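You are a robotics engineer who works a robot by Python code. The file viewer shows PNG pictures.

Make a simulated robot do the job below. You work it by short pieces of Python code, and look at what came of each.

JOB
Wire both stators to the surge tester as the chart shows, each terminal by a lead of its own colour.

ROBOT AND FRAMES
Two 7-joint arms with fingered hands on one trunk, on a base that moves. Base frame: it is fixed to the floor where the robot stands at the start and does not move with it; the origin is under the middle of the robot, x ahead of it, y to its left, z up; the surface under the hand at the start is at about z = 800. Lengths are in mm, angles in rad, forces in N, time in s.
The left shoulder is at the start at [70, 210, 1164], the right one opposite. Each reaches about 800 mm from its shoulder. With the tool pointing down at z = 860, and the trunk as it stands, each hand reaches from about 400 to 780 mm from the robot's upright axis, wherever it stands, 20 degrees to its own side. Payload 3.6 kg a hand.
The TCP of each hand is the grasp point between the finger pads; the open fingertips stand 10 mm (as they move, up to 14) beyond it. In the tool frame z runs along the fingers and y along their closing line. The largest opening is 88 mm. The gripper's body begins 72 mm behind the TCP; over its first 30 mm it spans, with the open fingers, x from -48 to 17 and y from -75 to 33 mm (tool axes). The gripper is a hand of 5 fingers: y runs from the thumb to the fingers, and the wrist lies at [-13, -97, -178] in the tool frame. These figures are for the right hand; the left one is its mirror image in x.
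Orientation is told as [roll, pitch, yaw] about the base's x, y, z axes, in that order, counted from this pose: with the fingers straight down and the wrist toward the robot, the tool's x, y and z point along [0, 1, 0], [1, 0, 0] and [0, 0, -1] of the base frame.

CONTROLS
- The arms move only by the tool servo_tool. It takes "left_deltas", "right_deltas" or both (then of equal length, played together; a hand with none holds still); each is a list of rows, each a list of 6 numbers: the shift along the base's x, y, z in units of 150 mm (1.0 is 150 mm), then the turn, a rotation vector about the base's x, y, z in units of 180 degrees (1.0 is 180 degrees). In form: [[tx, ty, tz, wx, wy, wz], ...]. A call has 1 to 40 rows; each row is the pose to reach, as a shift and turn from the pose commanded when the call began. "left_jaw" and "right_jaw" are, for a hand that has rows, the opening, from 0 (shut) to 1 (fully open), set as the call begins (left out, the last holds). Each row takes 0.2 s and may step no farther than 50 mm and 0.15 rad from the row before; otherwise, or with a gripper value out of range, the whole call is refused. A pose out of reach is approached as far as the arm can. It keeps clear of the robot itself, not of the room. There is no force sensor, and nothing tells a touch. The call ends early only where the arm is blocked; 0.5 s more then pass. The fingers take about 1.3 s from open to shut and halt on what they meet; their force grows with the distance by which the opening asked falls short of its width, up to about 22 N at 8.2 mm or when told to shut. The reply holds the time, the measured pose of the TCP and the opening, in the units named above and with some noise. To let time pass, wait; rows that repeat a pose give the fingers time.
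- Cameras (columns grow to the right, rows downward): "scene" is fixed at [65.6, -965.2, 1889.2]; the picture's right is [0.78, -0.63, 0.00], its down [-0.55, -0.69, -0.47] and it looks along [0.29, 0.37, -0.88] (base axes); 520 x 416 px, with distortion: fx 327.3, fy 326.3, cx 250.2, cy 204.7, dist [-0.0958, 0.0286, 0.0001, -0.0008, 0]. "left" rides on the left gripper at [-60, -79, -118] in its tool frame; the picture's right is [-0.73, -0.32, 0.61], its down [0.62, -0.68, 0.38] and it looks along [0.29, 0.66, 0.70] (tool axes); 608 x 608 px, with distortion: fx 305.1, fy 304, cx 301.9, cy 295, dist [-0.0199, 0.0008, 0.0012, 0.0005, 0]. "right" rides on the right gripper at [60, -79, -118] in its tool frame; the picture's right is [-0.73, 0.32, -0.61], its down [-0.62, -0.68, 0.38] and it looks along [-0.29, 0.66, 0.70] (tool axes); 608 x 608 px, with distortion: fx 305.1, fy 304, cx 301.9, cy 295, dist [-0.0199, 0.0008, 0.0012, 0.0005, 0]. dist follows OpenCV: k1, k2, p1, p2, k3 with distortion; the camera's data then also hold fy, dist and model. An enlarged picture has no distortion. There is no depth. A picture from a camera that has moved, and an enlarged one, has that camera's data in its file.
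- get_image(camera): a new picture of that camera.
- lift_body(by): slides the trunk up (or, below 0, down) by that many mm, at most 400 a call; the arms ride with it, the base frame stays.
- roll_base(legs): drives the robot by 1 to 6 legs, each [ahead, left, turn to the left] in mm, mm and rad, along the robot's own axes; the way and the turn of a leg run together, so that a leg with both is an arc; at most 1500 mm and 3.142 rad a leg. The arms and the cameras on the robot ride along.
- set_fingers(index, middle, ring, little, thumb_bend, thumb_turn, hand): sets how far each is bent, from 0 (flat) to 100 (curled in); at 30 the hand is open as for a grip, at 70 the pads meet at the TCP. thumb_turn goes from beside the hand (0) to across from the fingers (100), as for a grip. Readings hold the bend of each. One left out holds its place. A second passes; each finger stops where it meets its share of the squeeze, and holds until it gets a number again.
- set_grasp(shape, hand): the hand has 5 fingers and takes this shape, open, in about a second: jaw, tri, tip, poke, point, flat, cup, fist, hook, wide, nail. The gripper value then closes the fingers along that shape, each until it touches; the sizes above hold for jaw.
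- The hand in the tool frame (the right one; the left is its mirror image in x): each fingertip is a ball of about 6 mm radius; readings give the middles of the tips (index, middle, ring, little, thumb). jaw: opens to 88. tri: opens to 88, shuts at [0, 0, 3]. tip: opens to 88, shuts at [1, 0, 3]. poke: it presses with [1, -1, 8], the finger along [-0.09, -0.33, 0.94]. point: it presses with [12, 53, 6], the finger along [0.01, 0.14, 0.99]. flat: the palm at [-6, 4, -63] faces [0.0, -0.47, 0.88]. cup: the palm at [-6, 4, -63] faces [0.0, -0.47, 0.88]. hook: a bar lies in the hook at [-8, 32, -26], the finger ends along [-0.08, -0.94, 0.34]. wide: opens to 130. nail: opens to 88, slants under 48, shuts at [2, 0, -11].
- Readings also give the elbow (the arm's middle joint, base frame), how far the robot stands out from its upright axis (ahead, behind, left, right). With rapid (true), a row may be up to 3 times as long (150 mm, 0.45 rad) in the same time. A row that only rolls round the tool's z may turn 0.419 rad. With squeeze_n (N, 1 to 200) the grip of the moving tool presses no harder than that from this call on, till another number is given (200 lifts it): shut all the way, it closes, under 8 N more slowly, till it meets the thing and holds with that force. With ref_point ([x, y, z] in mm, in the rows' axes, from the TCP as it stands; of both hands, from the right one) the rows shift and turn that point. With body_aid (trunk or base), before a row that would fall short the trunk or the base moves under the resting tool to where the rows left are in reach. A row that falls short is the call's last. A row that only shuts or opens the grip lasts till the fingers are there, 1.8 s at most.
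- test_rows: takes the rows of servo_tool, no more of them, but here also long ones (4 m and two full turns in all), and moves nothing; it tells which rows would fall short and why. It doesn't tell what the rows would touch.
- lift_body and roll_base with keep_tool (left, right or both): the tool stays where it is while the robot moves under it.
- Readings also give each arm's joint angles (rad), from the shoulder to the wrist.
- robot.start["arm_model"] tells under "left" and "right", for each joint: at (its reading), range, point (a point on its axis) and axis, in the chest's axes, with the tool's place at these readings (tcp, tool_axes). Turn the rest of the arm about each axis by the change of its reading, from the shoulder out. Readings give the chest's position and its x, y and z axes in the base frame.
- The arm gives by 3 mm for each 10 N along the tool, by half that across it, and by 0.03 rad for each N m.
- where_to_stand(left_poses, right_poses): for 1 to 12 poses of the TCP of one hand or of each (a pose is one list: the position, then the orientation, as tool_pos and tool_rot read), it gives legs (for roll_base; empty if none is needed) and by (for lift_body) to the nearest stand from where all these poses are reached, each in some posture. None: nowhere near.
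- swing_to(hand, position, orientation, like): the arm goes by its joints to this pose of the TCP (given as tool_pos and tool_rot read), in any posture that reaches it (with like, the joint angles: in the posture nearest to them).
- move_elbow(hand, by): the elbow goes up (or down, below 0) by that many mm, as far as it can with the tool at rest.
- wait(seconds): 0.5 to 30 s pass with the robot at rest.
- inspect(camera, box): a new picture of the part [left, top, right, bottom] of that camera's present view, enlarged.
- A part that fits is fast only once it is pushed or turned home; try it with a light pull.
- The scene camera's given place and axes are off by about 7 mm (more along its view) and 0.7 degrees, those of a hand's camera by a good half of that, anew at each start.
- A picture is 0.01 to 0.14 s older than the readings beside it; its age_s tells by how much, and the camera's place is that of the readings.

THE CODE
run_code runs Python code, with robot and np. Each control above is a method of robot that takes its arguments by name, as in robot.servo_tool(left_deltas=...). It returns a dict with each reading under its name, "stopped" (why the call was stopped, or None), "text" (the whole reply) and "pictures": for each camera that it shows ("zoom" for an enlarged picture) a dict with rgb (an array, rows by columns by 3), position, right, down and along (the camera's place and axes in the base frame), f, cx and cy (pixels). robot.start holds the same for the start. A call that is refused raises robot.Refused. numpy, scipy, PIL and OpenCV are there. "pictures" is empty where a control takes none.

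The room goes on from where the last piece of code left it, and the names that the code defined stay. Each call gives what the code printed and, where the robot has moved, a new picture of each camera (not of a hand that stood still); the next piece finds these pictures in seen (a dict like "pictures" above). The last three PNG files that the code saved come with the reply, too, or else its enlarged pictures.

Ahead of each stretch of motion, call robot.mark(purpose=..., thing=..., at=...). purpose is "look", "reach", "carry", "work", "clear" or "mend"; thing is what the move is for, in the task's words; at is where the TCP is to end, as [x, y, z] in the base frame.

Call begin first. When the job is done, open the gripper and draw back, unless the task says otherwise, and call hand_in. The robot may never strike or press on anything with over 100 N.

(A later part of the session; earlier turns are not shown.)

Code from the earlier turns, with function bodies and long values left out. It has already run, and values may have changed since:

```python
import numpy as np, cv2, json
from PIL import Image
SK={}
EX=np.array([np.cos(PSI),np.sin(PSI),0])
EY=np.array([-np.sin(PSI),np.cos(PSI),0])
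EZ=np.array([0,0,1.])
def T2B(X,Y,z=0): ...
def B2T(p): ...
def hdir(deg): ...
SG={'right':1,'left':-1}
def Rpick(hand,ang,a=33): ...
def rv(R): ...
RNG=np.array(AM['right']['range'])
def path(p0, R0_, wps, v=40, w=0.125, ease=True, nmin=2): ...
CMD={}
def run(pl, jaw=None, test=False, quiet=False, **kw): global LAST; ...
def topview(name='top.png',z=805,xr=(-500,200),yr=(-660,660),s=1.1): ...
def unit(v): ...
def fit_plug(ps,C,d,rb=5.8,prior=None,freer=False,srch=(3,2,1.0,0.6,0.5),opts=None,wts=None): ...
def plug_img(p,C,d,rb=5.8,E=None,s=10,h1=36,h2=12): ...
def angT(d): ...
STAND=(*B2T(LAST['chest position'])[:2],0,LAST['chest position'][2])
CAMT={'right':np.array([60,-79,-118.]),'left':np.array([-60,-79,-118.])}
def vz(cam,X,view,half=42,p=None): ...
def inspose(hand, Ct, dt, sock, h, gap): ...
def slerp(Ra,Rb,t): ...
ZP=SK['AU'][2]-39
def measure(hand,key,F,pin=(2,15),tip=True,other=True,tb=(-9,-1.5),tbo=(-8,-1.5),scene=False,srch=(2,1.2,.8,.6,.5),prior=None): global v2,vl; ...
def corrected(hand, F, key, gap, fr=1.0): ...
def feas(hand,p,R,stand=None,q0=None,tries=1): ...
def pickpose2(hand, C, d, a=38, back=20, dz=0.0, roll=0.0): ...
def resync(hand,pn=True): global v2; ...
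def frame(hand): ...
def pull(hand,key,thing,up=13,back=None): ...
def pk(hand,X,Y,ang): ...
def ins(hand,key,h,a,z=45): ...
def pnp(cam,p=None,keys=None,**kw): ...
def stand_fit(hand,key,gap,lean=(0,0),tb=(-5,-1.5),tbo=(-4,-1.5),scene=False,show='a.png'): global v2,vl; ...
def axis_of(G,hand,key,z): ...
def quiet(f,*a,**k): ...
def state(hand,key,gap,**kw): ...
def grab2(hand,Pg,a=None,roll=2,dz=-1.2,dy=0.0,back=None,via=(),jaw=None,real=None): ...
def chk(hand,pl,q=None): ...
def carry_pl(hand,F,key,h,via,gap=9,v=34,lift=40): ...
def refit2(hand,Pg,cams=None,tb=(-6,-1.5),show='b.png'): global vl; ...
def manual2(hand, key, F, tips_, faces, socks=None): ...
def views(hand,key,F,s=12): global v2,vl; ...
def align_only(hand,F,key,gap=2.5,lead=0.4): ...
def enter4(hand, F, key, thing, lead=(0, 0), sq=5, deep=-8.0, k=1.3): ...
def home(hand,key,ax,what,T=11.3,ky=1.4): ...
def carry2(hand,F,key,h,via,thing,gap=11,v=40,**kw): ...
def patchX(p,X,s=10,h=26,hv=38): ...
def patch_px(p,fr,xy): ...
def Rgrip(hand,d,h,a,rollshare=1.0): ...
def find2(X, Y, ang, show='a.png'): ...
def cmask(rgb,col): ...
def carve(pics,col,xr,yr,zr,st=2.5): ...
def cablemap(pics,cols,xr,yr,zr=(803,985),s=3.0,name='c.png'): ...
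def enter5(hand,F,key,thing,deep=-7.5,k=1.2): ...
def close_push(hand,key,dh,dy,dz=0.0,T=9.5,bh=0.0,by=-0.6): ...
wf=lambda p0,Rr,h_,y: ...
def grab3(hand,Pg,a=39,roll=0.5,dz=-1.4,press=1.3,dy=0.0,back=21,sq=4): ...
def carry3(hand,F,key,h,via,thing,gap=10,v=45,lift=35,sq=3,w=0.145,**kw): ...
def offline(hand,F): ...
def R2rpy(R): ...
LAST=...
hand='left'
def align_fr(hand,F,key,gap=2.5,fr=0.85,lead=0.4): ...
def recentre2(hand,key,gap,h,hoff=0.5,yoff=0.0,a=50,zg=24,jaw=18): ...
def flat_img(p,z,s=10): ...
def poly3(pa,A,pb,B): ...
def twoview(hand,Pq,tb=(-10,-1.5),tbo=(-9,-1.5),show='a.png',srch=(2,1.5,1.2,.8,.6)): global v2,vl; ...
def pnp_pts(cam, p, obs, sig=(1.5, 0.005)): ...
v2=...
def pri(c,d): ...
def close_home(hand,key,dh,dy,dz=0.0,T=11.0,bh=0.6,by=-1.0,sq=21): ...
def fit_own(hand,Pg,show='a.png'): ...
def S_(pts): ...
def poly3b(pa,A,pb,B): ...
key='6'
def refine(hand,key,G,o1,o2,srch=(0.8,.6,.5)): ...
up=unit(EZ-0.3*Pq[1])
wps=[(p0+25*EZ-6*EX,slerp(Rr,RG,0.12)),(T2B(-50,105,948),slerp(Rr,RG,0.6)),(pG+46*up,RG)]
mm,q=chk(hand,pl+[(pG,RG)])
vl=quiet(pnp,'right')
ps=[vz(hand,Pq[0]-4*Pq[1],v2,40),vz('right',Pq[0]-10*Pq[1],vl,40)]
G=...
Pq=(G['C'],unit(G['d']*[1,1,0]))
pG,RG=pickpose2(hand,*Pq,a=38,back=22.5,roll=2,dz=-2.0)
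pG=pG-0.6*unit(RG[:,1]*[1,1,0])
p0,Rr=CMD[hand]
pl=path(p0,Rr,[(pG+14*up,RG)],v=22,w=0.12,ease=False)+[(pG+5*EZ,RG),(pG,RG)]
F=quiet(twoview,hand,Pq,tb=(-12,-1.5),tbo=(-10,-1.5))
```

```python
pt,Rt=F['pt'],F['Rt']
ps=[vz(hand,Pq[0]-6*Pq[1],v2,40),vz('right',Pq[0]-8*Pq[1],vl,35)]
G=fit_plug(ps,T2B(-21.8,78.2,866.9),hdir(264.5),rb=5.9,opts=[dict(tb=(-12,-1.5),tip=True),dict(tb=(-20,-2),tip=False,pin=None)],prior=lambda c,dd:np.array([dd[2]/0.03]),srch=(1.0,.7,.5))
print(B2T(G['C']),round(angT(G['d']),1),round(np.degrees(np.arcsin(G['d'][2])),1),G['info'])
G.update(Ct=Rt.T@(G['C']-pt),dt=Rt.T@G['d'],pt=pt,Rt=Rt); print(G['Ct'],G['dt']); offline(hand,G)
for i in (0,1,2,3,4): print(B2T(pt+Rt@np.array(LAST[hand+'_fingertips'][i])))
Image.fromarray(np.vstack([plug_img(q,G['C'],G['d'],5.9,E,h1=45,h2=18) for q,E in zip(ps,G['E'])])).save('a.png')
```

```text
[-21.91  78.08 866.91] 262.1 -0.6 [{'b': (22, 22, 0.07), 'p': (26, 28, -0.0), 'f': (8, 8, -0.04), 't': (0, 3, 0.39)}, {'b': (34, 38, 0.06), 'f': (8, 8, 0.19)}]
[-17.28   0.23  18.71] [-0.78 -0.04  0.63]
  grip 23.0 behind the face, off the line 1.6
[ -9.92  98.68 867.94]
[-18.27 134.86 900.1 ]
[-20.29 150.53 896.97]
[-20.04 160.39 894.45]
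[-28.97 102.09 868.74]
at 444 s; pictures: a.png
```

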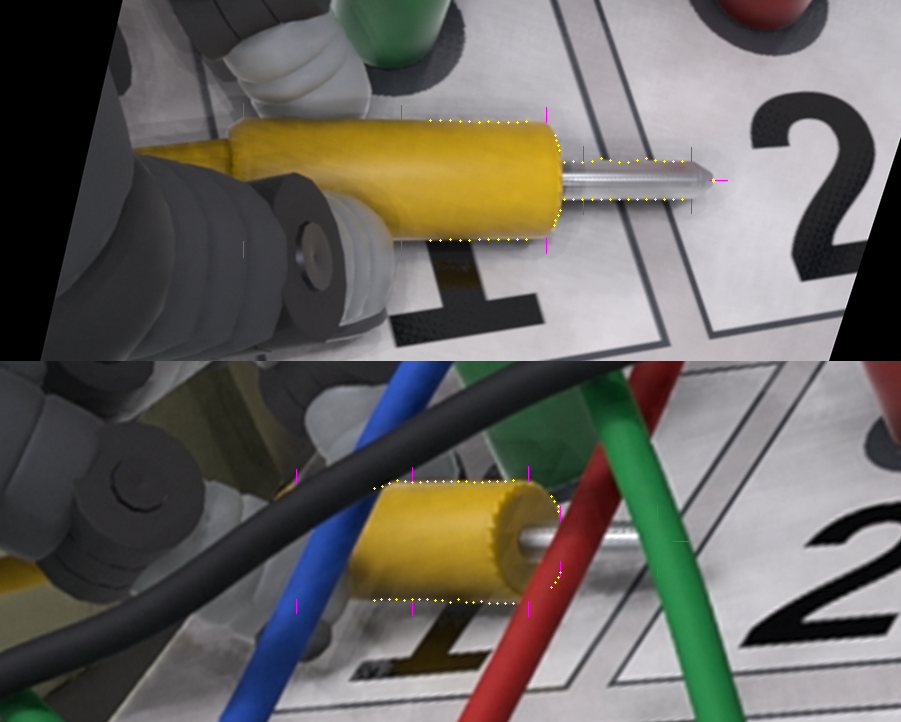

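```python
def pivoted(hand,F,deg,out=1.0,ax_=1.0):
    # the plug as it is expected after a carry: turned about the pinch, crept outward and along
    b=np.array([0.3*SG[hand],F['Ct'][1],3.0]); dt=F['dt']; a0=np.arctan2(dt[2],abs(dt[0])); a1=a0+np.radians(deg)
    d1=np.array([SG[hand]*np.cos(a1),0,np.sin(a1)]); n1=np.array([-SG[hand]*np.sin(a1),0,np.cos(a1)]); n0=np.array([-SG[hand]*np.sin(a0),0,np.cos(a0)])
    t=(F['Ct']-b)@dt; o=(F['Ct']-b)@n0
    G=dict(F); G.update(Ct=b+(t+ax_)*d1+(o+out)*n1,dt=d1); return G
F=G; Fp=pivoted(hand,F,-6); print(Fp['Ct'],Fp['dt'])
p0,Rr=CMD[hand]; pH,RH=inspose(hand,Fp['Ct'],Fp['dt'],SK[key],2,9)
print(B2T(pH),np.degrees(np.linalg.norm(rv(RH@Rr.T))))
wps=[(p0+24*EZ+6*EY-3*EX,slerp(Rr,RH,0.1)),(T2B(-38,106,917),slerp(Rr,RH,0.45)),(T2B(-56,95,920),slerp(Rr,RH,0.82)),(pH,RH)]
pl=path(p0,Rr,wps,30,0.148); mm,q=chk(hand,pl); print(len(pl),mm,q)
for p,R in pl: print(B2T(p).round(),'tip',B2T(p+R@(F['Ct']+18*F['dt'])).round(),B2T(p+R@(Fp['Ct']+18*Fp['dt'])).round(),'cam',B2T(p+R@CAMT[hand]).round(),'thumb',B2T(p+R@np.array([0,-25,-20])).round())
print(run({hand:pl},test=True))
```

```text
[-19.11   0.23  18.22] [-0.84  0.    0.54]
[-66.49  88.83 913.85] 120.09451185486003
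16 [0.58 0.65 0.68 0.68 0.66 0.64 0.62 0.6  0.58 0.56 0.54 0.53 0.52 0.51 0.51 0.51] [ 1.19  0.55 -1.56  1.82  0.14 -0.91  0.13]
[-23. 105. 876.] tip [-29.  63. 869.] [-28.  62. 873.] cam [ -99.  135. 1006.] thumb [-46. 120. 892.]
[-25. 109. 891.] tip [-33.  67. 880.] [-33.  66. 883.] cam [-110.  134. 1016.] thumb [-48. 124. 906.]
[-26. 109. 899.] tip [-37.  69. 884.] [-37.  67. 887.] cam [-122.  131. 1018.] thumb [-50. 125. 913.]
[-29. 108. 906.] tip [-41.  71. 887.] [-41.  69. 890.] cam [-133.  129. 1017.] thumb [-52. 125. 919.]
[-32. 108. 911.] tip [-44.  73. 888.] [-45.  71. 891.] cam [-144.  127. 1015.] thumb [-55. 125. 924.]
[-35. 107. 915.] tip [-48.  76. 888.] [-49.  73. 890.] cam [-155.  127. 1009.] thumb [-58. 125. 927.]
[-38. 106. 917.] tip [-51.  78. 886.] [-52.  76. 888.] cam [-165.  128. 1002.] thumb [-61. 125. 928.]
[-41. 105. 918.] tip [-53.  80. 884.] [-55.  78. 886.] cam [-173.  130.  993.] thumb [-64. 124. 929.]
[-44. 103. 919.] tip [-54.  82. 882.] [-57.  80. 883.] cam [-181.  132.  984.] thumb [-66. 123. 929.]
[-48. 101. 919.] tip [-56.  84. 880.] [-58.  82. 881.] cam [-187.  136.  975.] thumb [-69. 122. 930.]
[-51.  98. 920.] tip [-57.  85. 879.] [-60.  83. 879.] cam [-192.  140.  965.] thumb [-72. 120. 930.]
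[-55.  96. 920.] tip [-57.  87. 878.] [-60.  85. 878.] cam [-196.  145.  956.] thumb [-75. 119. 930.]
[-58.  94. 920.] tip [-58.  88. 877.] [-61.  86. 876.] cam [-199.  150.  947.] thumb [-78. 117. 930.]
[-62.  91. 917.] tip [-58.  89. 874.] [-61.  88. 873.] cam [-200.  157.  937.] thumb [-81. 115. 928.]
[-65.  90. 915.] tip [-58.  90. 872.] [-61.  89. 871.] cam [-201.  161.  930.] thumb [-83. 114. 926.]
[-66.  89. 914.] tip [-58.  90. 871.] [-62.  89. 870.] cam [-201.  163.  927.] thumb [-84. 113. 925.]
16 rows: every row is in reach
True
at 444 s; pictures: scene
```

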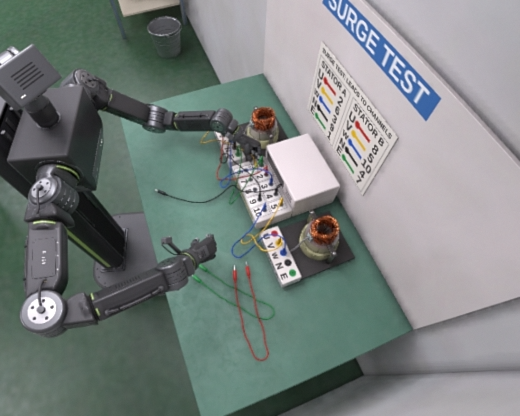

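```python
robot.mark(purpose='carry',thing='yellow plug from stator A terminal V to channel 6',at=pH.round().tolist())
run({hand:pl}); print(LAST[hand+'_fingertips'][0],LAST[hand+'_fingertips'][4])
F1=quiet(measure,hand,key,Fp,srch=(3.5,2.5,1.8,1.2,.8,.6,.5),tb=(-6,-1.5),tbo=(-6,-1.5)); offline(hand,F1)
```

```text
left t=447.9 T [-63.3   90.21 913.6 ] err(T) [ 3.2   1.38 -0.25] rot err mrad [-0.98  3.85 -4.14] w 3.1 q [ 0.89  0.5  -1.17  1.83  0.16 -0.93 -0.24] elb [-274.  469.  991.] 
[-1.1, 10.2, 4.3] [-0.8, -9.5, 2.9]
in hand [-21.89   1.24  15.42] a 26.5 skew 34.5 [{'b': (2, 5, -0.33), 'p': (17, 26, -0.09), 'f': (5, 8, -0.08), 't': (3, 3, 0.11)}, {'b': (2, 2, -0.12), 'p': (7, 16, 0.03), 'f': (6, 8, -0.06)}]
TIP-SOCKET X -3.33 Y -10.14 z 10.71 | lean X -4.2 Y -32.5 deg | face gap 25.47
  grip 21.2 behind the face, off the line 1.5
at 448 s; pictures: scene, left, a.png
```

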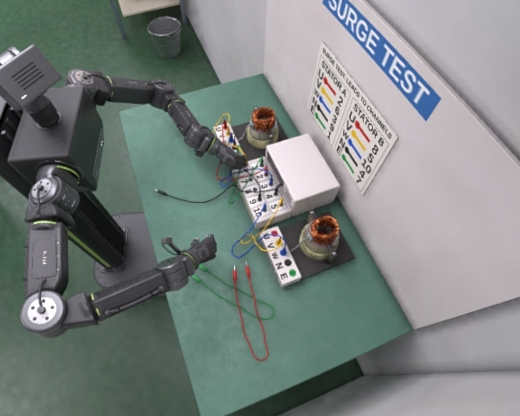

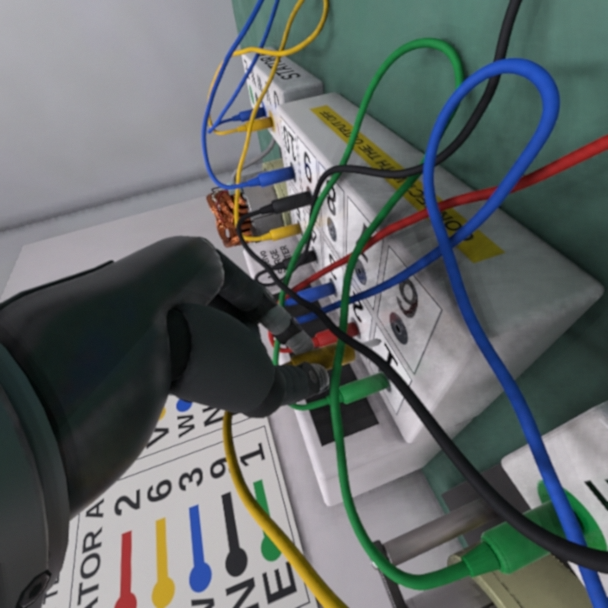

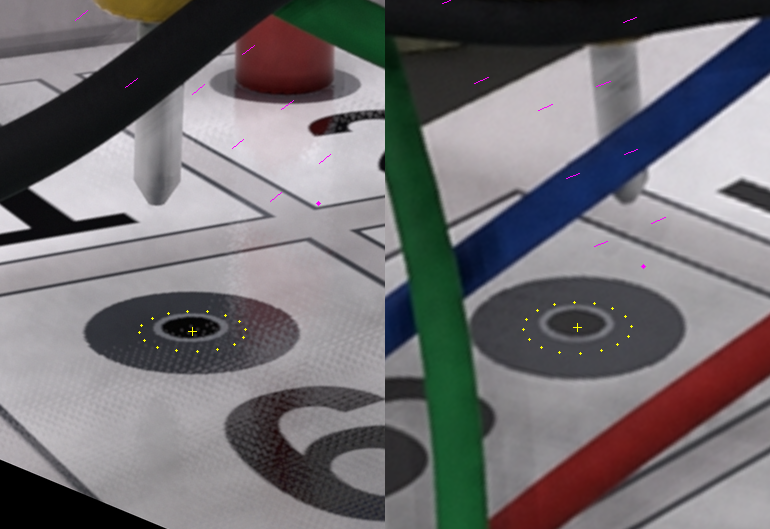

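```python
G=manual2(hand,key,F1,[(156,206),(629,203)],[(161,-2),(608.5,17)])
F1=refine(hand,key,G,dict(tb=(-4,-1.5),pin=(9,15),tip=True),dict(tb=(-4,-1.5),pin=(3,9),tip=True))
```

```text
res [0.03 0.03] [0.26 0.26] len 18.4 in hand [-16.95   1.14  19.91] a 39.7 skew 1.5
TIP-SOCKET X 6.57 Y 0.01 z 9.31 | lean X 6.9 Y -1.2 deg
in hand [-17.14   1.22  19.79] a 40.9 skew 1.4 [{'b': (1, 4, 0.32), 'p': (11, 13, 0.0), 'f': (0, 4, -0.57), 't': (3, 3, 0.06)}, {'b': (2, 4, 0.18), 'p': (13, 14, -0.06), 'f': (3, 8, -0.0), 't': (3, 3, -0.01)}]
TIP-SOCKET X 6.72 Y -0.00 z 9.26 | lean X 8.0 Y -1.0 deg
  grip 23.7 behind the face, off the line 1.7
at 448 s; pictures: a.png
```

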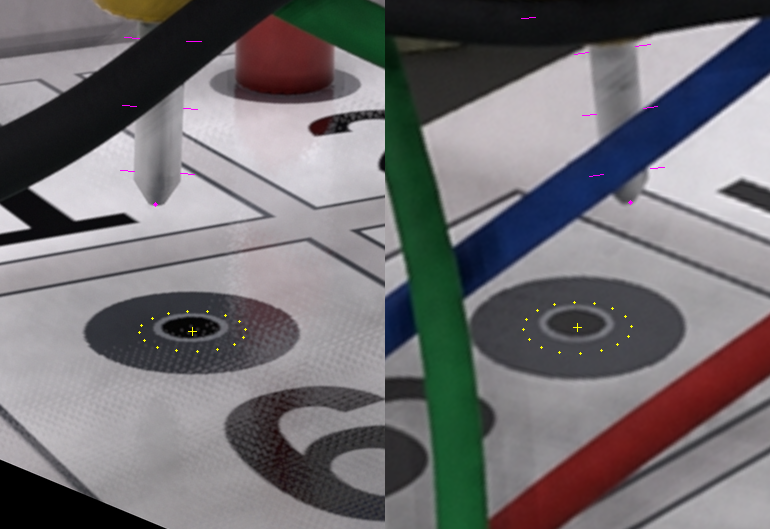

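```python
robot.mark(purpose='work',thing='yellow plug into channel 6',at=corrected(hand,F1,key,-18)[0].round().tolist())
align_fr(hand,F1,key,gap=3,fr=0.9); print(LAST[hand+'_fingertips'][0],LAST[hand+'_fingertips'][4])
G=quiet(views,hand,key,F1)
```

```text
left t=449.0 T [-65.38  91.12 907.8 ] err(T) [ 2.8   2.99 -0.7 ] rot err mrad [ 0.13  6.   -4.74] w 3.1 q [ 0.94  0.5  -1.17  1.79  0.35 -0.97 -0.27] elb [-265.  465. 1002.] 
[-1.1, 10.2, 4.3] [-0.8, -9.5, 2.9]
at 449 s; pictures: scene, left, a.png
```

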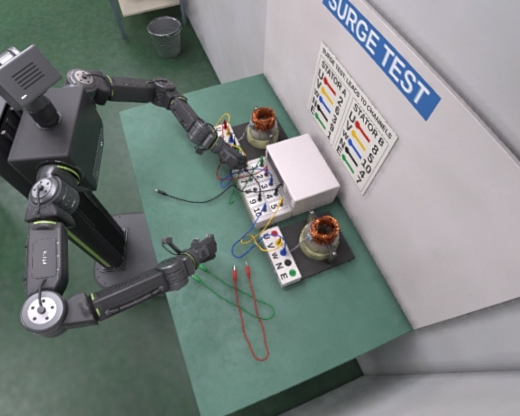

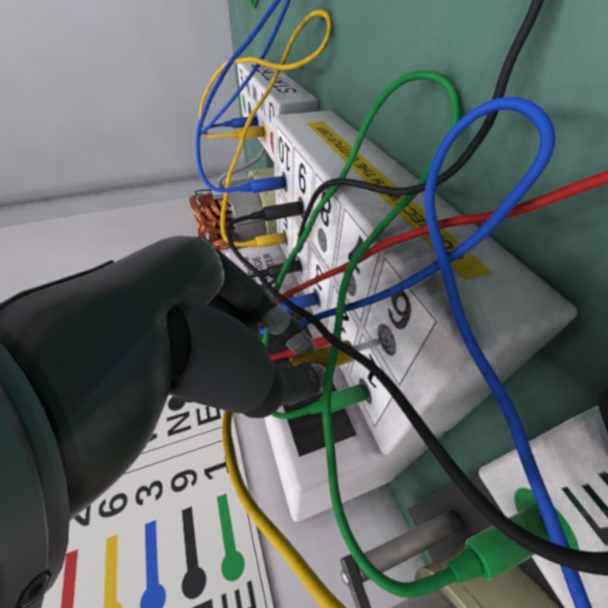

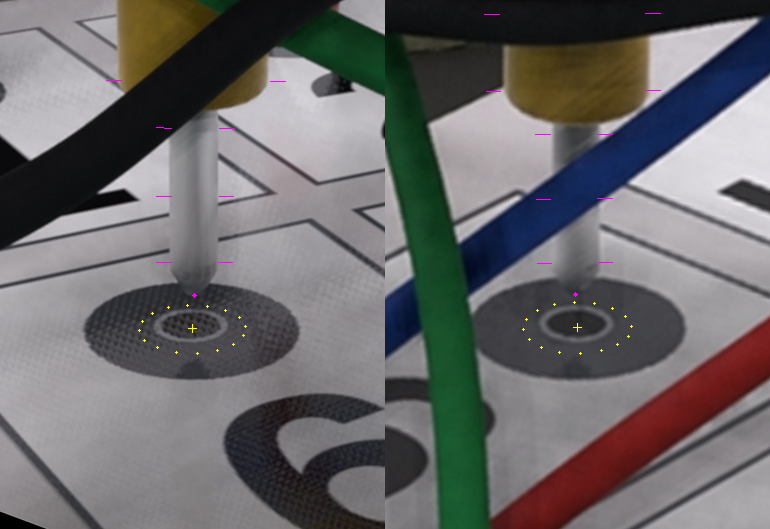

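```python
F2=manual2(hand,key,G,[(194,297),(575.5,294)],[(192.5,82),(577,90)])
quiet(enter5,hand,F2,key,'yellow plug into channel 6',deep=-8.3,k=1.2)
m,ax,gap=quiet(state,hand,key,12)
```

```text
res [0.11 0.11] [0.06 0.06] len 18.9 in hand [-16.57   1.21  19.96] a 39.5 skew 1.3
TIP-SOCKET X -0.25 Y -0.02 z 3.62 | lean X -0.7 Y -0.0 deg
left t=449.9 T [-65.65  88.72 897.6 ] err(T) [2.75 0.59 1.08] rot err mrad [ 5.85  4.33 -2.97] w 3.1 q [ 0.92  0.49 -1.18  1.78  0.3  -0.95 -0.27] elb [-272.  463.  995.] 
pinch rel socket h -3.6 y -0.6 z 34.7 gap [4.8  5.15 5.45 5.35 5.1  4.7 ] [-1.1, 10.2, 4.3] [0.0, -9.7, 2.4]
gap 12.5, top leans h -0.7 y 0.4 deg [{'b': (13, 19, 0.01), 'p': (14, 16, 0.01), 'f': (8, 8, 0.01)}, {'b': (10, 17, -0.15), 'p': (9, 15, -0.05), 'f': (4, 6, -0.07)}]
axis at the pinch h -0.5 y 0.2
at 450 s; pictures: scene, left, a.png
```

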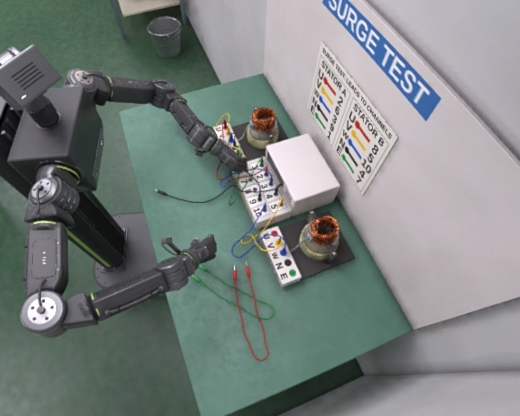

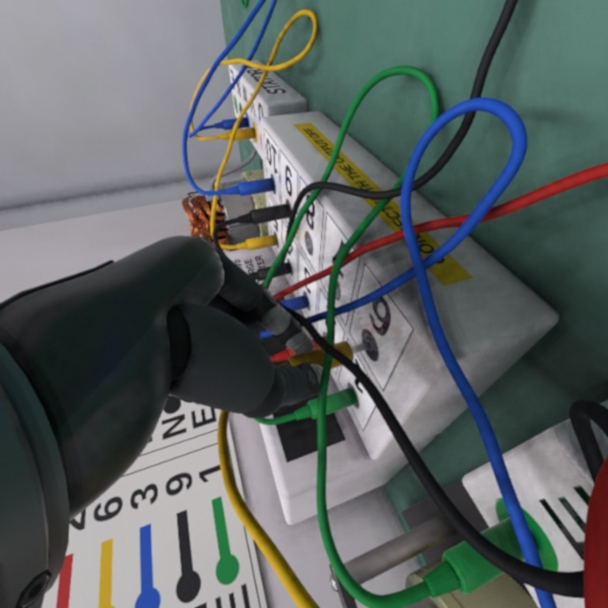

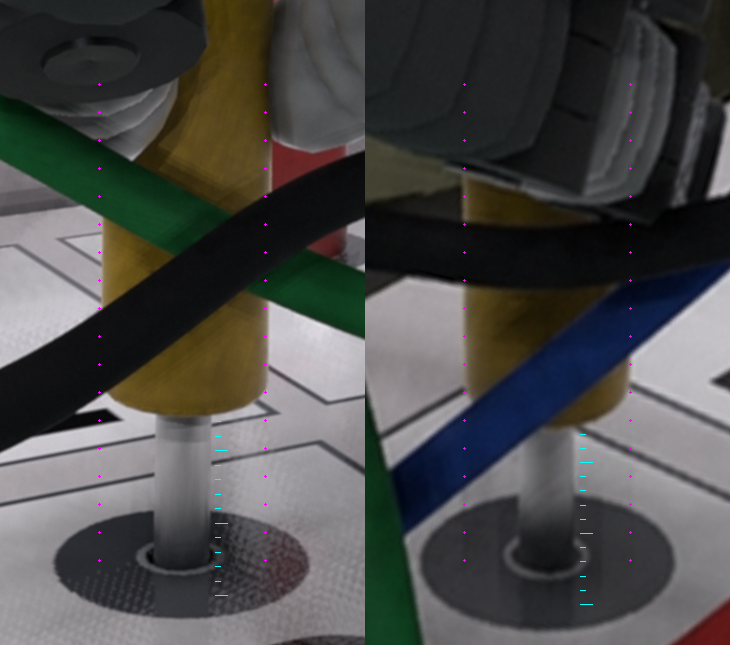

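```python
quiet(recentre2,hand,key,12.2,-2,hoff=0.8,yoff=-0.3,a=48,zg=25,jaw=17)
m,ax,gap=quiet(state,hand,key,12.2)
```

```text
left t=451.9 T [-59.93  88.57 899.4 ] err(T) [3.68 0.44 0.14] rot err mrad [1.49 3.02 1.84] w 17.2 q [ 0.98  0.52 -1.17  1.72  0.6  -0.88 -0.38] elb [-262.  471. 1013.] 
pinch rel socket h 1.6 y -0.4 z 35.9 gap [6.2  7.2  7.3  7.25 6.9  6.4 ] [0.0, 13.5, 2.7] [0.6, -15.5, 2.6]
gap 12.3, top leans h -1.5 y -3.1 deg [{'b': (14, 20, 0.01), 'p': (11, 13, -0.01), 'f': (4, 5, 0.05)}, {'b': (12, 17, -0.08), 'p': (7, 14, 0.04), 'f': (4, 6, -0.08)}]
axis at the pinch h -0.9 y -2.3
at 452 s; pictures: scene, left, a.png
```

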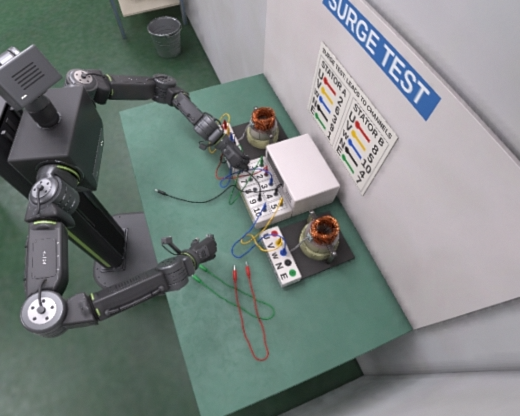

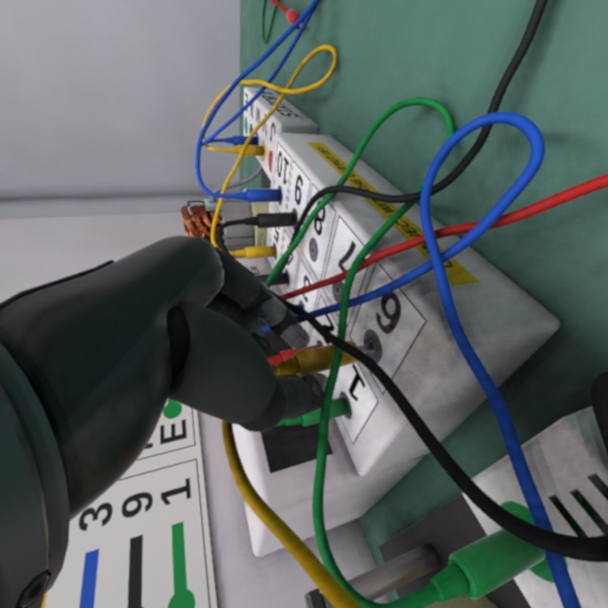

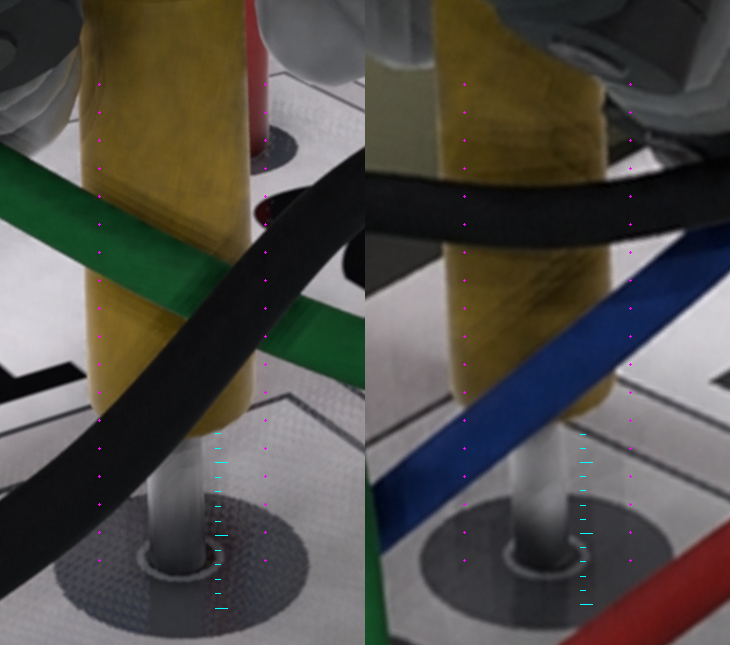

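```python
p0,Rr=CMD[hand]; h_,y=frame(hand)
quiet(run,{hand:[(p0-2.2*h_,Rr)]*2},jaw={hand:0},squeeze_n=6)
m,ax,gap=quiet(state,hand,key,12.2)
```

```text
left t=453.0 T [-62.51  89.73 898.9 ] err(T) [ 3.3   1.53 -0.36] rot err mrad [3.11 4.56 0.83] w 5.5 q [ 0.98  0.52 -1.17  1.72  0.6  -0.89 -0.37] elb [-263.  471. 1012.] 
pinch rel socket h -0.1 y -1.2 z 36.1 gap [6.45 6.9  7.3  7.2  6.85 6.4 ] [-0.4, 8.2, 3.1] [0.7, -9.9, 2.8]
gap 12.4, top leans h -4.0 y -2.2 deg [{'b': (16, 23, -0.06), 'p': (8, 16, -0.02), 'f': (5, 7, 0.05)}, {'b': (17, 22, -0.04), 'p': (6, 14, -0.21), 'f': (3, 5, -0.08)}]
axis at the pinch h -2.7 y -1.5
at 453 s; pictures: scene, left, a.png
```

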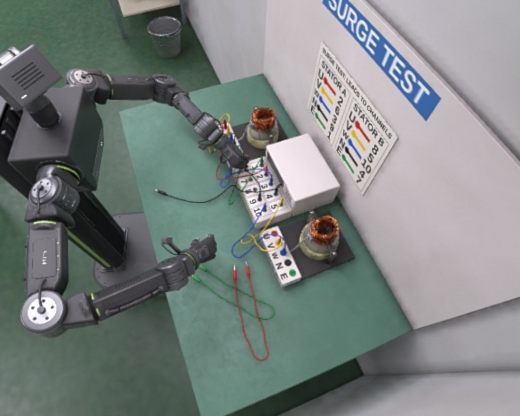

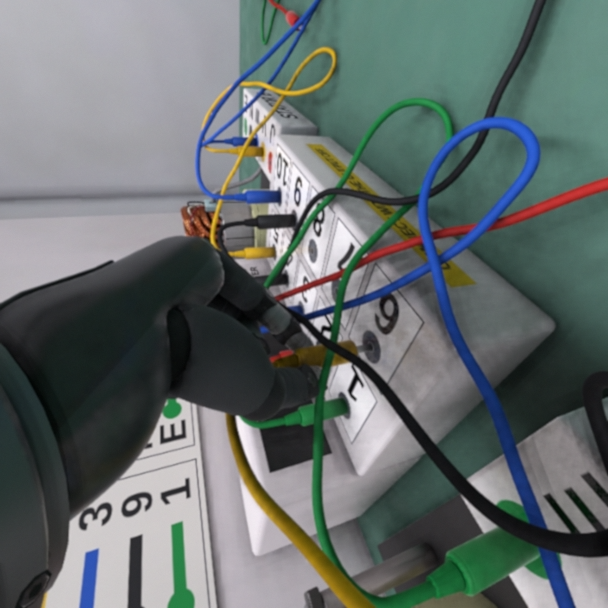

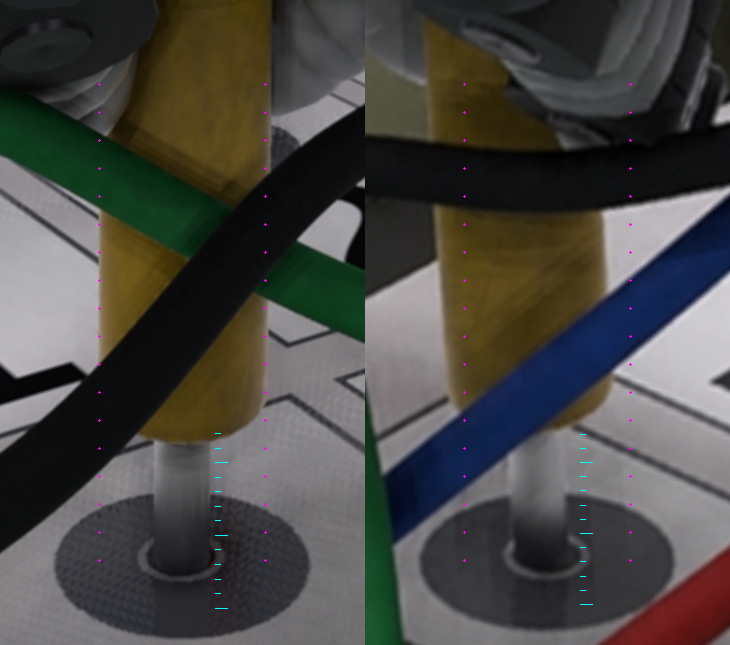

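```python
p0,Rr=CMD[hand]; h_,y=frame(hand)
quiet(run,{hand:[(p0,Rr),(p0-1.9*h_+0.5*y,Rr)]},jaw={hand:16/88},squeeze_n=8)
m,ax,gap=quiet(state,hand,key,12.2)
```

```text
left t=454.5 T [-63.87  90.03 898.8 ] err(T) [ 3.86  2.26 -0.46] rot err mrad [3.11 4.56 0.83] w 15.8 q [ 0.98  0.52 -1.17  1.73  0.59 -0.89 -0.37] elb [-262.  470. 1011.] 
pinch rel socket h -2.7 y 0.0 z 35.5 gap [4.3  5.15 5.9  7.1  6.7  6.25] [-0.2, 14.1, 2.5] [-0.6, -15.1, 2.5]
gap 12.7, top leans h -1.5 y -3.1 deg [{'b': (15, 20, 0.01), 'p': (5, 9, -0.06), 'f': (2, 8, 0.44)}, {'b': (12, 16, -0.03), 'p': (8, 14, 0.1), 'f': (4, 7, -0.04)}]
axis at the pinch h -1.0 y -2.2
at 455 s; pictures: scene, left, a.png
```

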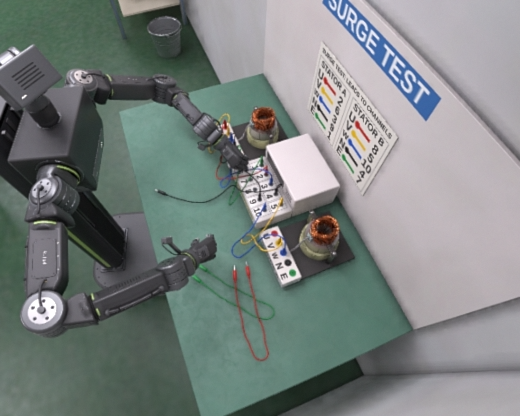

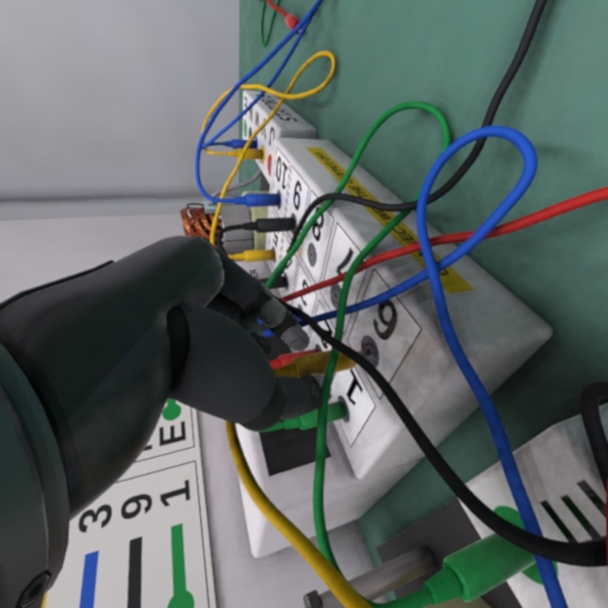

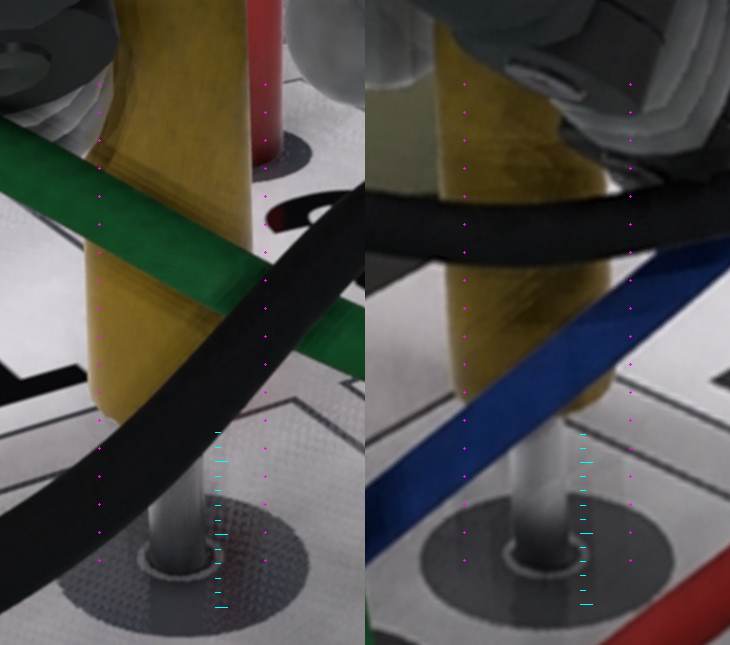

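```python
m,ax,gap=close_push(hand,key,1.4,-0.6,0.5,T=10.5,bh=0.8,by=0.0)
```

```text
left t=456.3 T [-63.27  90.12 891.3 ] err(T) [2.24 1.83 2.04] rot err mrad [ 0.21  2.41 -0.16] w 4.2 q [ 0.96  0.52 -1.17  1.71  0.58 -0.87 -0.37] elb [-265.  468. 1010.] 
pinch rel socket h -1.7 y -0.4 z 28.0 gap [5.1  5.9  6.65 6.55 6.55 5.7 ] [-1.0, 8.6, 3.7] [1.7, -9.0, 1.1]
gap 5.7, top leans h 2.1 y 0.6 deg [{'b': (15, 18, -0.02), 'f': (2, 8, -0.14)}, {'b': (13, 18, -0.04), 'f': (8, 8, 0.0)}]
axis at the pinch h 1.2 y 0.2
at 456 s; pictures: scene, left, a.png
```

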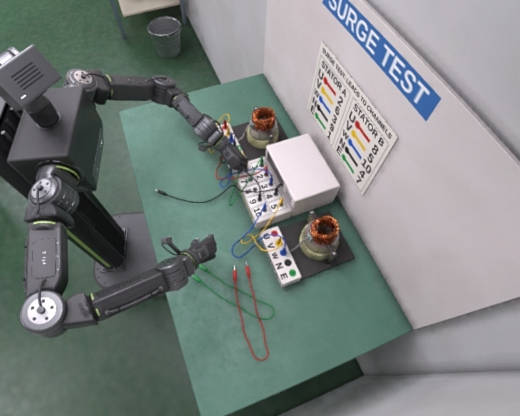

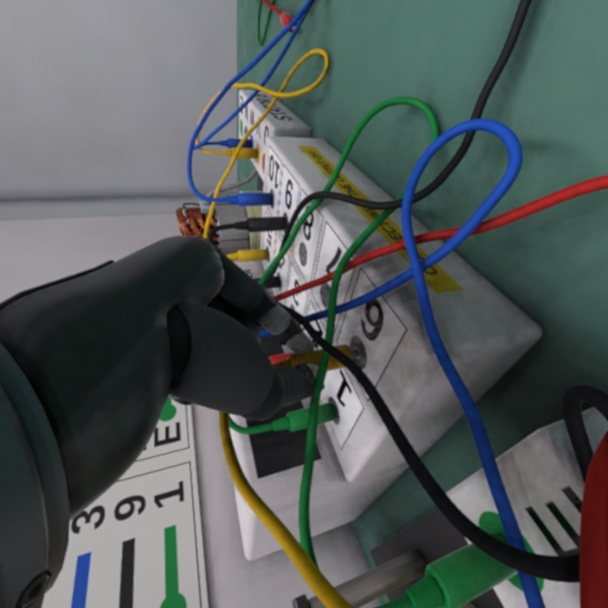

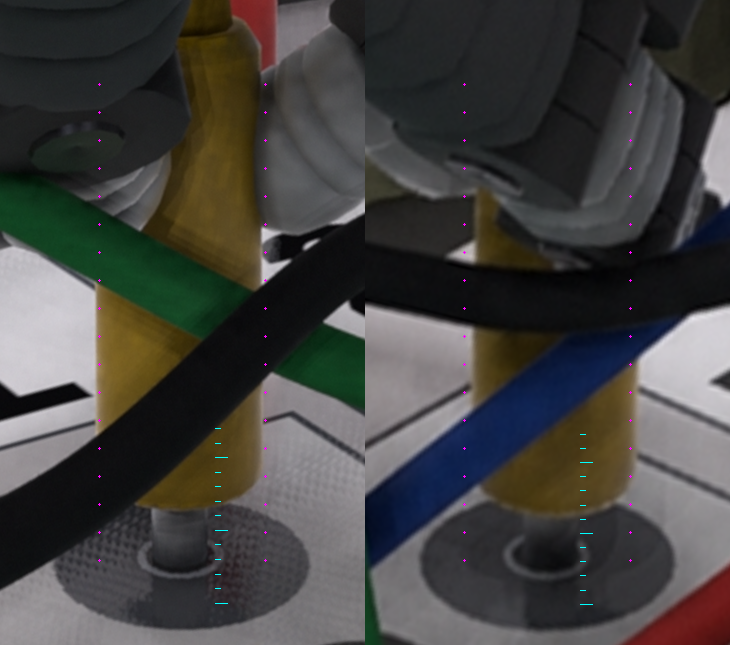

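```python
p0,Rr=CMD[hand]; h_,y=frame(hand)
quiet(run,{hand:[(p0+2*EZ,Rr),(p0+5*EZ+1.2*h_,Rr)]},jaw={hand:16/88},squeeze_n=8)
m,ax,gap=quiet(state,hand,key,5.7)
```

```text
left t=457.4 T [-60.74  89.78 892.2 ] err(T) [ 3.57  1.53 -2.06] rot err mrad [ 1.83  3.95 -1.17] w 18.5 q [ 0.97  0.52 -1.17  1.71  0.59 -0.87 -0.38] elb [-263.  470. 1013.] 
pinch rel socket h 0.6 y -0.7 z 29.6 gap [1.7  2.4  3.1  6.2  6.25 5.85] [0.3, 15.0, 2.7] [0.4, -16.5, 2.5]
gap 5.6, top leans h 0.9 y -0.5 deg [{'b': (14, 19, -0.03), 'f': (2, 4, -0.18)}, {'b': (12, 19, -0.1), 'f': (5, 8, 0.02)}]
axis at the pinch h 0.6 y -0.3
at 457 s; pictures: scene, left, a.png
```

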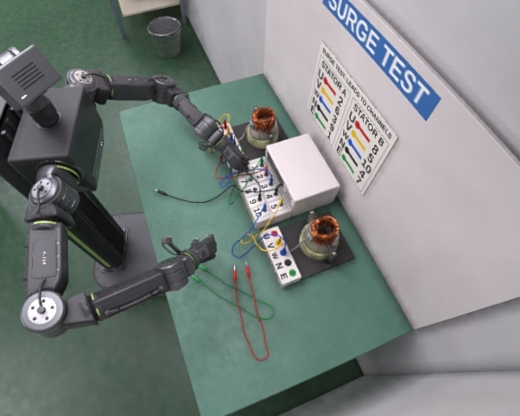

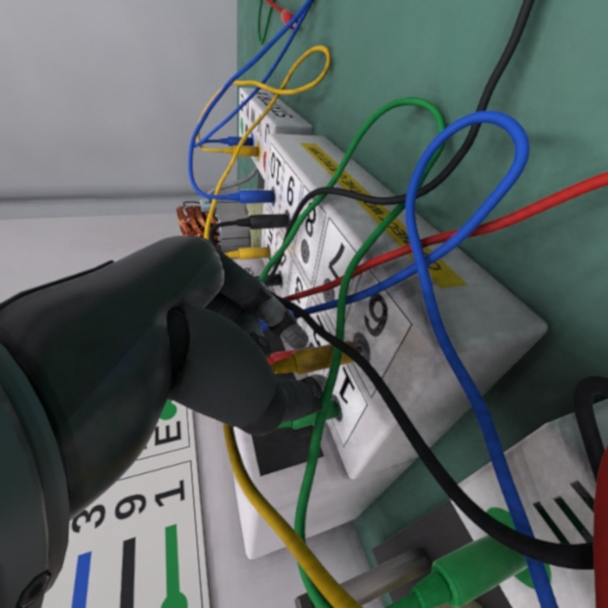

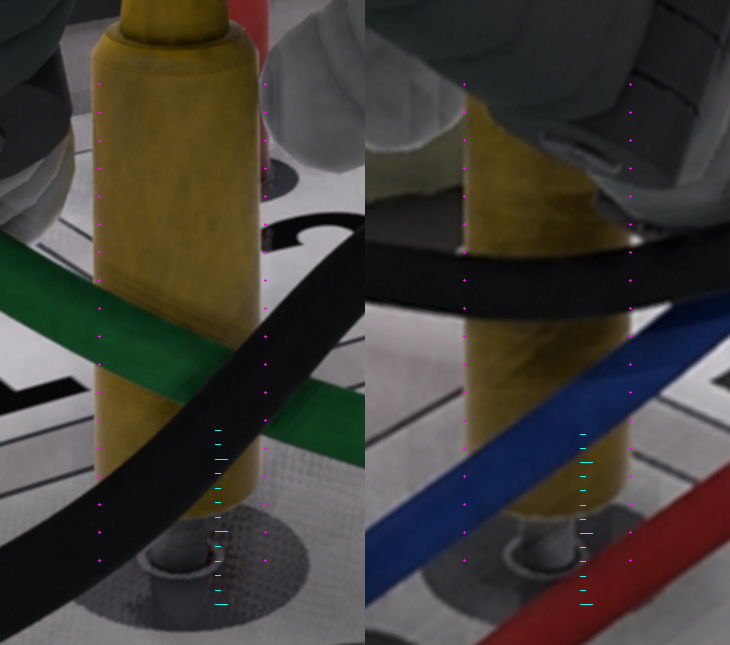

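```python
m,ax,gap=close_home(hand,key,0.0,0.0,0,T=14.5,bh=0.8,by=-0.6)
```

```text
left t=459.6 T [-61.69  90.1  885.  ] err(T) [1.8  1.28 5.24] rot err mrad [-8.07  0.08 -1.12] w 4.6 q [ 0.95  0.52 -1.17  1.7   0.57 -0.84 -0.38] elb [-268.  470. 1006.] 
pinch rel socket h 0.8 y -0.6 z 21.7 gap [6.65 7.35 1.35 6.55 6.95 7.3 ] [-0.7, 8.5, 3.4] [3.0, -9.3, 1.7]
gap 0.1, top leans h -0.4 y 0.8 deg [{'b': (15, 17, -0.01), 'f': (6, 8, 0.02)}, {'b': (9, 17, 0.03), 'f': (7, 8, -0.08)}]
axis at the pinch h -0.2 y 0.4
at 460 s; pictures: scene, left, a.png
```

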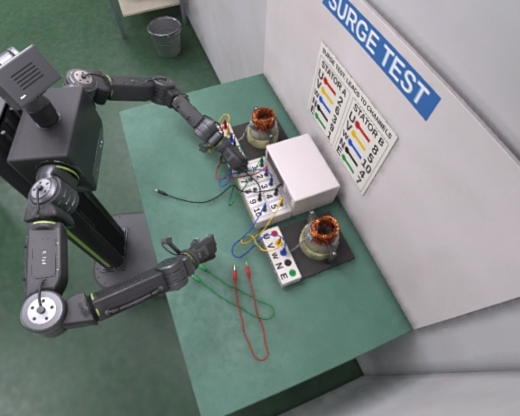

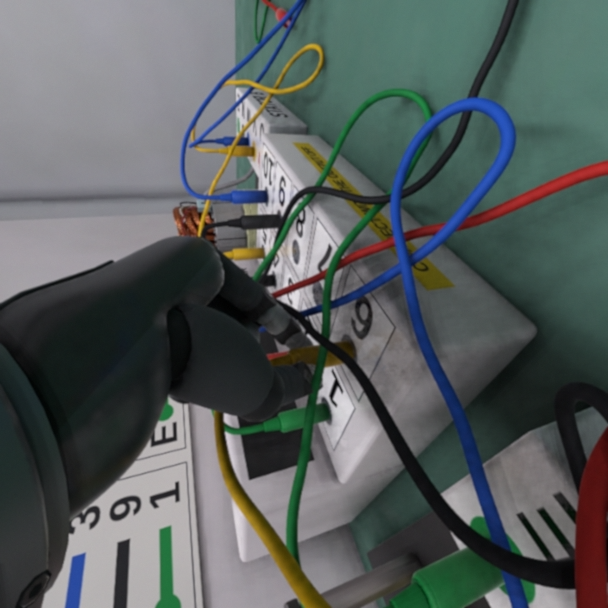

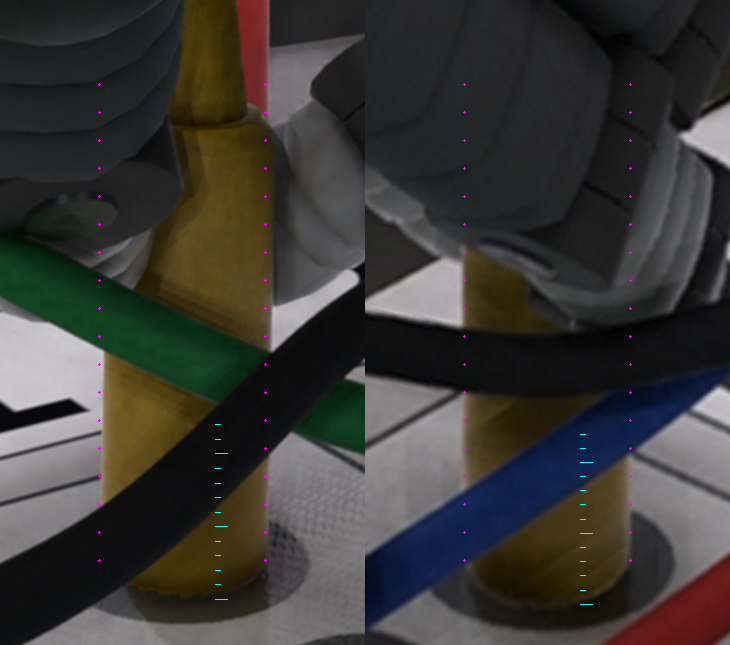

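```python
h_,y=frame(hand)
m=quiet(pull,hand,key,'yellow plug in channel 6',up=10,back=0.6*y)
topview(z=ZP,xr=(-490,60),yr=(-660,260),s=1.4)
print(STAND)
```

```text
left t=460.9 T [-60.8   89.65 888.6 ] err(T) [ 2.71  1.43 -1.16] rot err mrad [-0.39  3.69 -2.17] w 3.5 q [ 0.96  0.52 -1.17  1.71  0.58 -0.86 -0.38] elb [-264.  468. 1009.] 
pinch rel socket h 0.6 y -0.6 z 24.5 gap [6.3  7.05 7.7  6.15 6.55 6.9 ] [-2.1, 9.6, 3.8] [0.2, -11.0, 2.4]
(np.float64(-647.8375458274968), np.float64(226.47093356315662), -16, 1160.7)
at 461 s; pictures: scene, c.png, top.png
```

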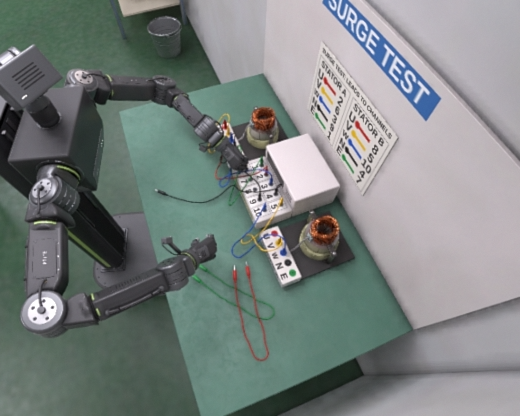

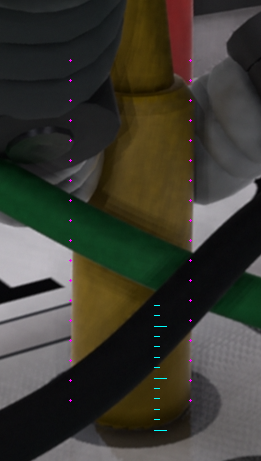

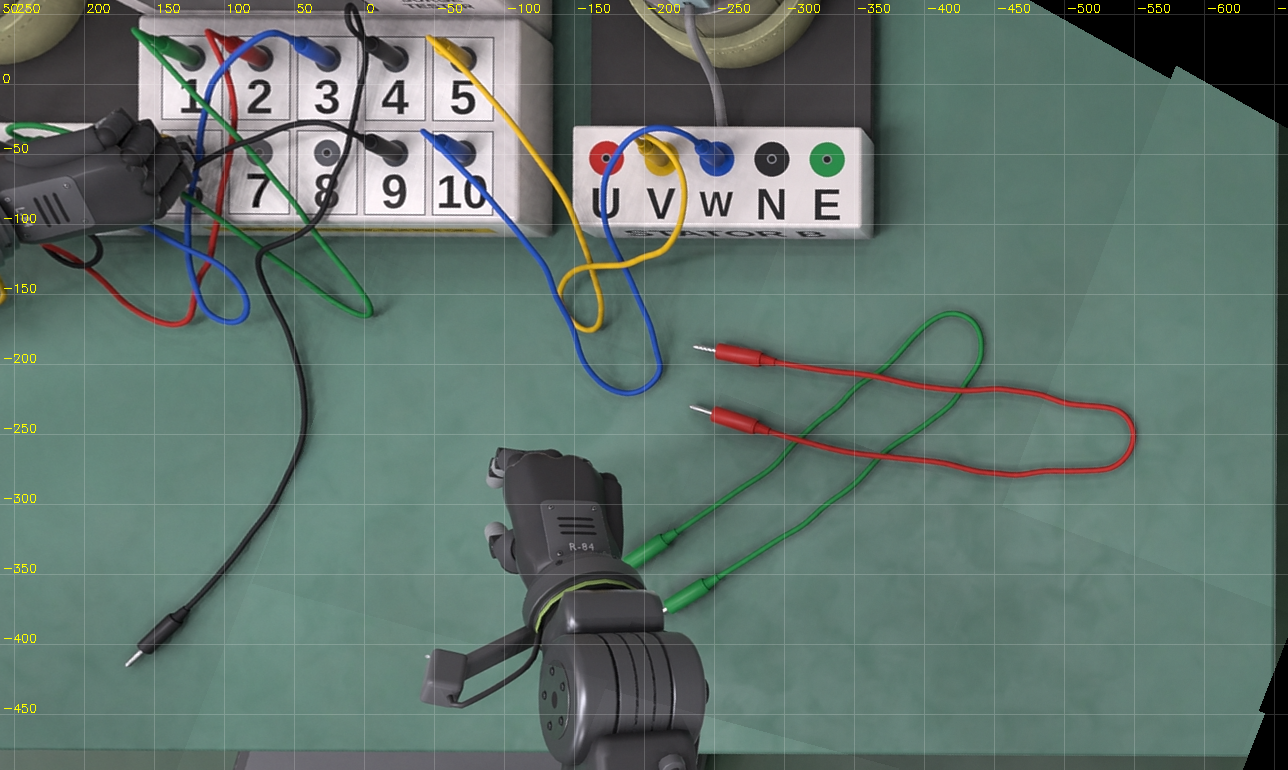

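```python
poses={'R1':pk('right',-189,-250,80),'R2':pk('right',-235,-247,72),'G1':pk('right',-341,-186,124),'G2':pk('right',-371,-215,122),'K':pk('right',-403,158,137),
 '8':ins('right','8',5,39),'7':ins('right','7',5,39),'7b':ins('right','7',5,48,25),'BU':ins('right','BU',5,39),'BN':ins('right','BN',0,39),'BNb':ins('right','BN',0,48,25),'BE':ins('right','BE',0,39),'BEb':ins('right','BE',0,48,25)}
qR=np.array(LAST['right_joint angles']); print(qR)
seed_i=np.array([-1.3,0.5,1.6,1.7,-0.5,-0.5,0.1]); 
print(RNG.T)
for st in [(-690,-75,0),(-660,-75,0),(-660,-20,0),(-660,20,-8),(-650,60,-16),(-690,-20,0)]:
    out=[]
    for k,(p,R) in poses.items():
        q,err,m_,P=feas('right',p,R,stand=(*st,1160.7),q0=qR); out.append('%s %.2f(%.1f)'%(k,m_ if err<1 else -err/100,q[5]))
    q,err,m_,P=feas('left',T2B(-300,200,965),Rpick('left',272,40),stand=(*st,1160.7),q0=np.array([1.3,0.8,-1.6,1.9,1.0,-0.8,1.2])); out.append('Lobs %.2f'%(m_ if err<1 else -err/100))
    print(st,' '.join(out))
```

```text
[ 1.75  1.55 -1.97  1.97  2.2  -0.64  0.01]
[[-1.15 -0.4  -2.57  0.03 -2.86 -1.41 -3.  ]
 [ 2.97  2.57  2.57  2.51  2.86  1.41  3.  ]]
(-690, -75, 0) R1 0.61(-0.4) R2 0.39(-0.6) G1 0.48(-0.4) G2 0.40(-0.3) K 0.53(-0.6) 8 0.72(-0.4) 7 0.59(-0.4) 7b 0.54(-0.4) BU 0.93(-0.3) BN 0.97(-0.4) BNb 0.91(-0.5) BE 0.87(-0.5) BEb 0.83(-0.6) Lobs 0.20
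(-660, -75, 0) R1 0.51(-0.4) R2 0.30(-0.6) G1 0.39(-0.3) G2 0.31(-0.3) K 0.53(-0.7) 8 0.77(-0.5) 7 0.63(-0.5) 7b 0.60(-0.5) BU 0.80(-0.2) BN 0.83(-0.3) BNb 0.92(-0.4) BE 0.88(-0.4) BEb 0.86(-0.5) Lobs 0.12
(-660, -20, 0) R1 0.58(-0.3) R2 0.37(-0.4) G1 0.45(-0.4) G2 0.40(-0.4) K 0.58(-0.6) 8 0.82(-0.4) 7 0.80(-0.4) 7b 0.76(-0.4) BU 0.82(-0.3) BN 0.83(-0.4) BNb 0.82(-0.6) BE 0.74(-0.5) BEb 0.74(-0.6) Lobs -0.01
(-660, 20, -8) R1 0.17(0.1) R2 0.50(-0.3) G1 0.59(-0.6) G2 0.54(-0.6) K 0.58(-0.6) 8 0.79(-0.3) 7 0.70(-0.3) 7b 0.66(-0.4) BU 0.96(-0.5) BN 0.79(-0.6) BNb 0.69(-0.7) BE 0.68(-0.7) BEb 0.59(-0.8) Lobs -0.85
(-650, 60, -16) R1 0.86(-0.3) R2 0.10(0.2) G1 0.67(-0.7) G2 0.64(-0.7) K 0.57(-0.6) 8 0.75(-0.3) 7 0.62(-0.3) 7b 0.25(0.1) BU 0.80(-0.6) BN 0.63(-0.8) BNb 0.54(-0.9) BE 0.52(-0.9) BEb 0.43(-1.0) Lobs -1.90
(-690, -20, 0) R1 0.10(0.2) R2 0.45(-0.4) G1 0.54(-0.5) G2 0.48(-0.4) K 0.66(-0.6) 8 0.78(-0.3) 7 0.75(-0.4) 7b 0.70(-0.4) BU 0.96(-0.4) BN 0.83(-0.5) BNb 0.79(-0.6) BE 0.76(-0.6) BEb 0.69(-0.7) Lobs 0.09
at 461 s; pictures: none, as the robot has not moved
```

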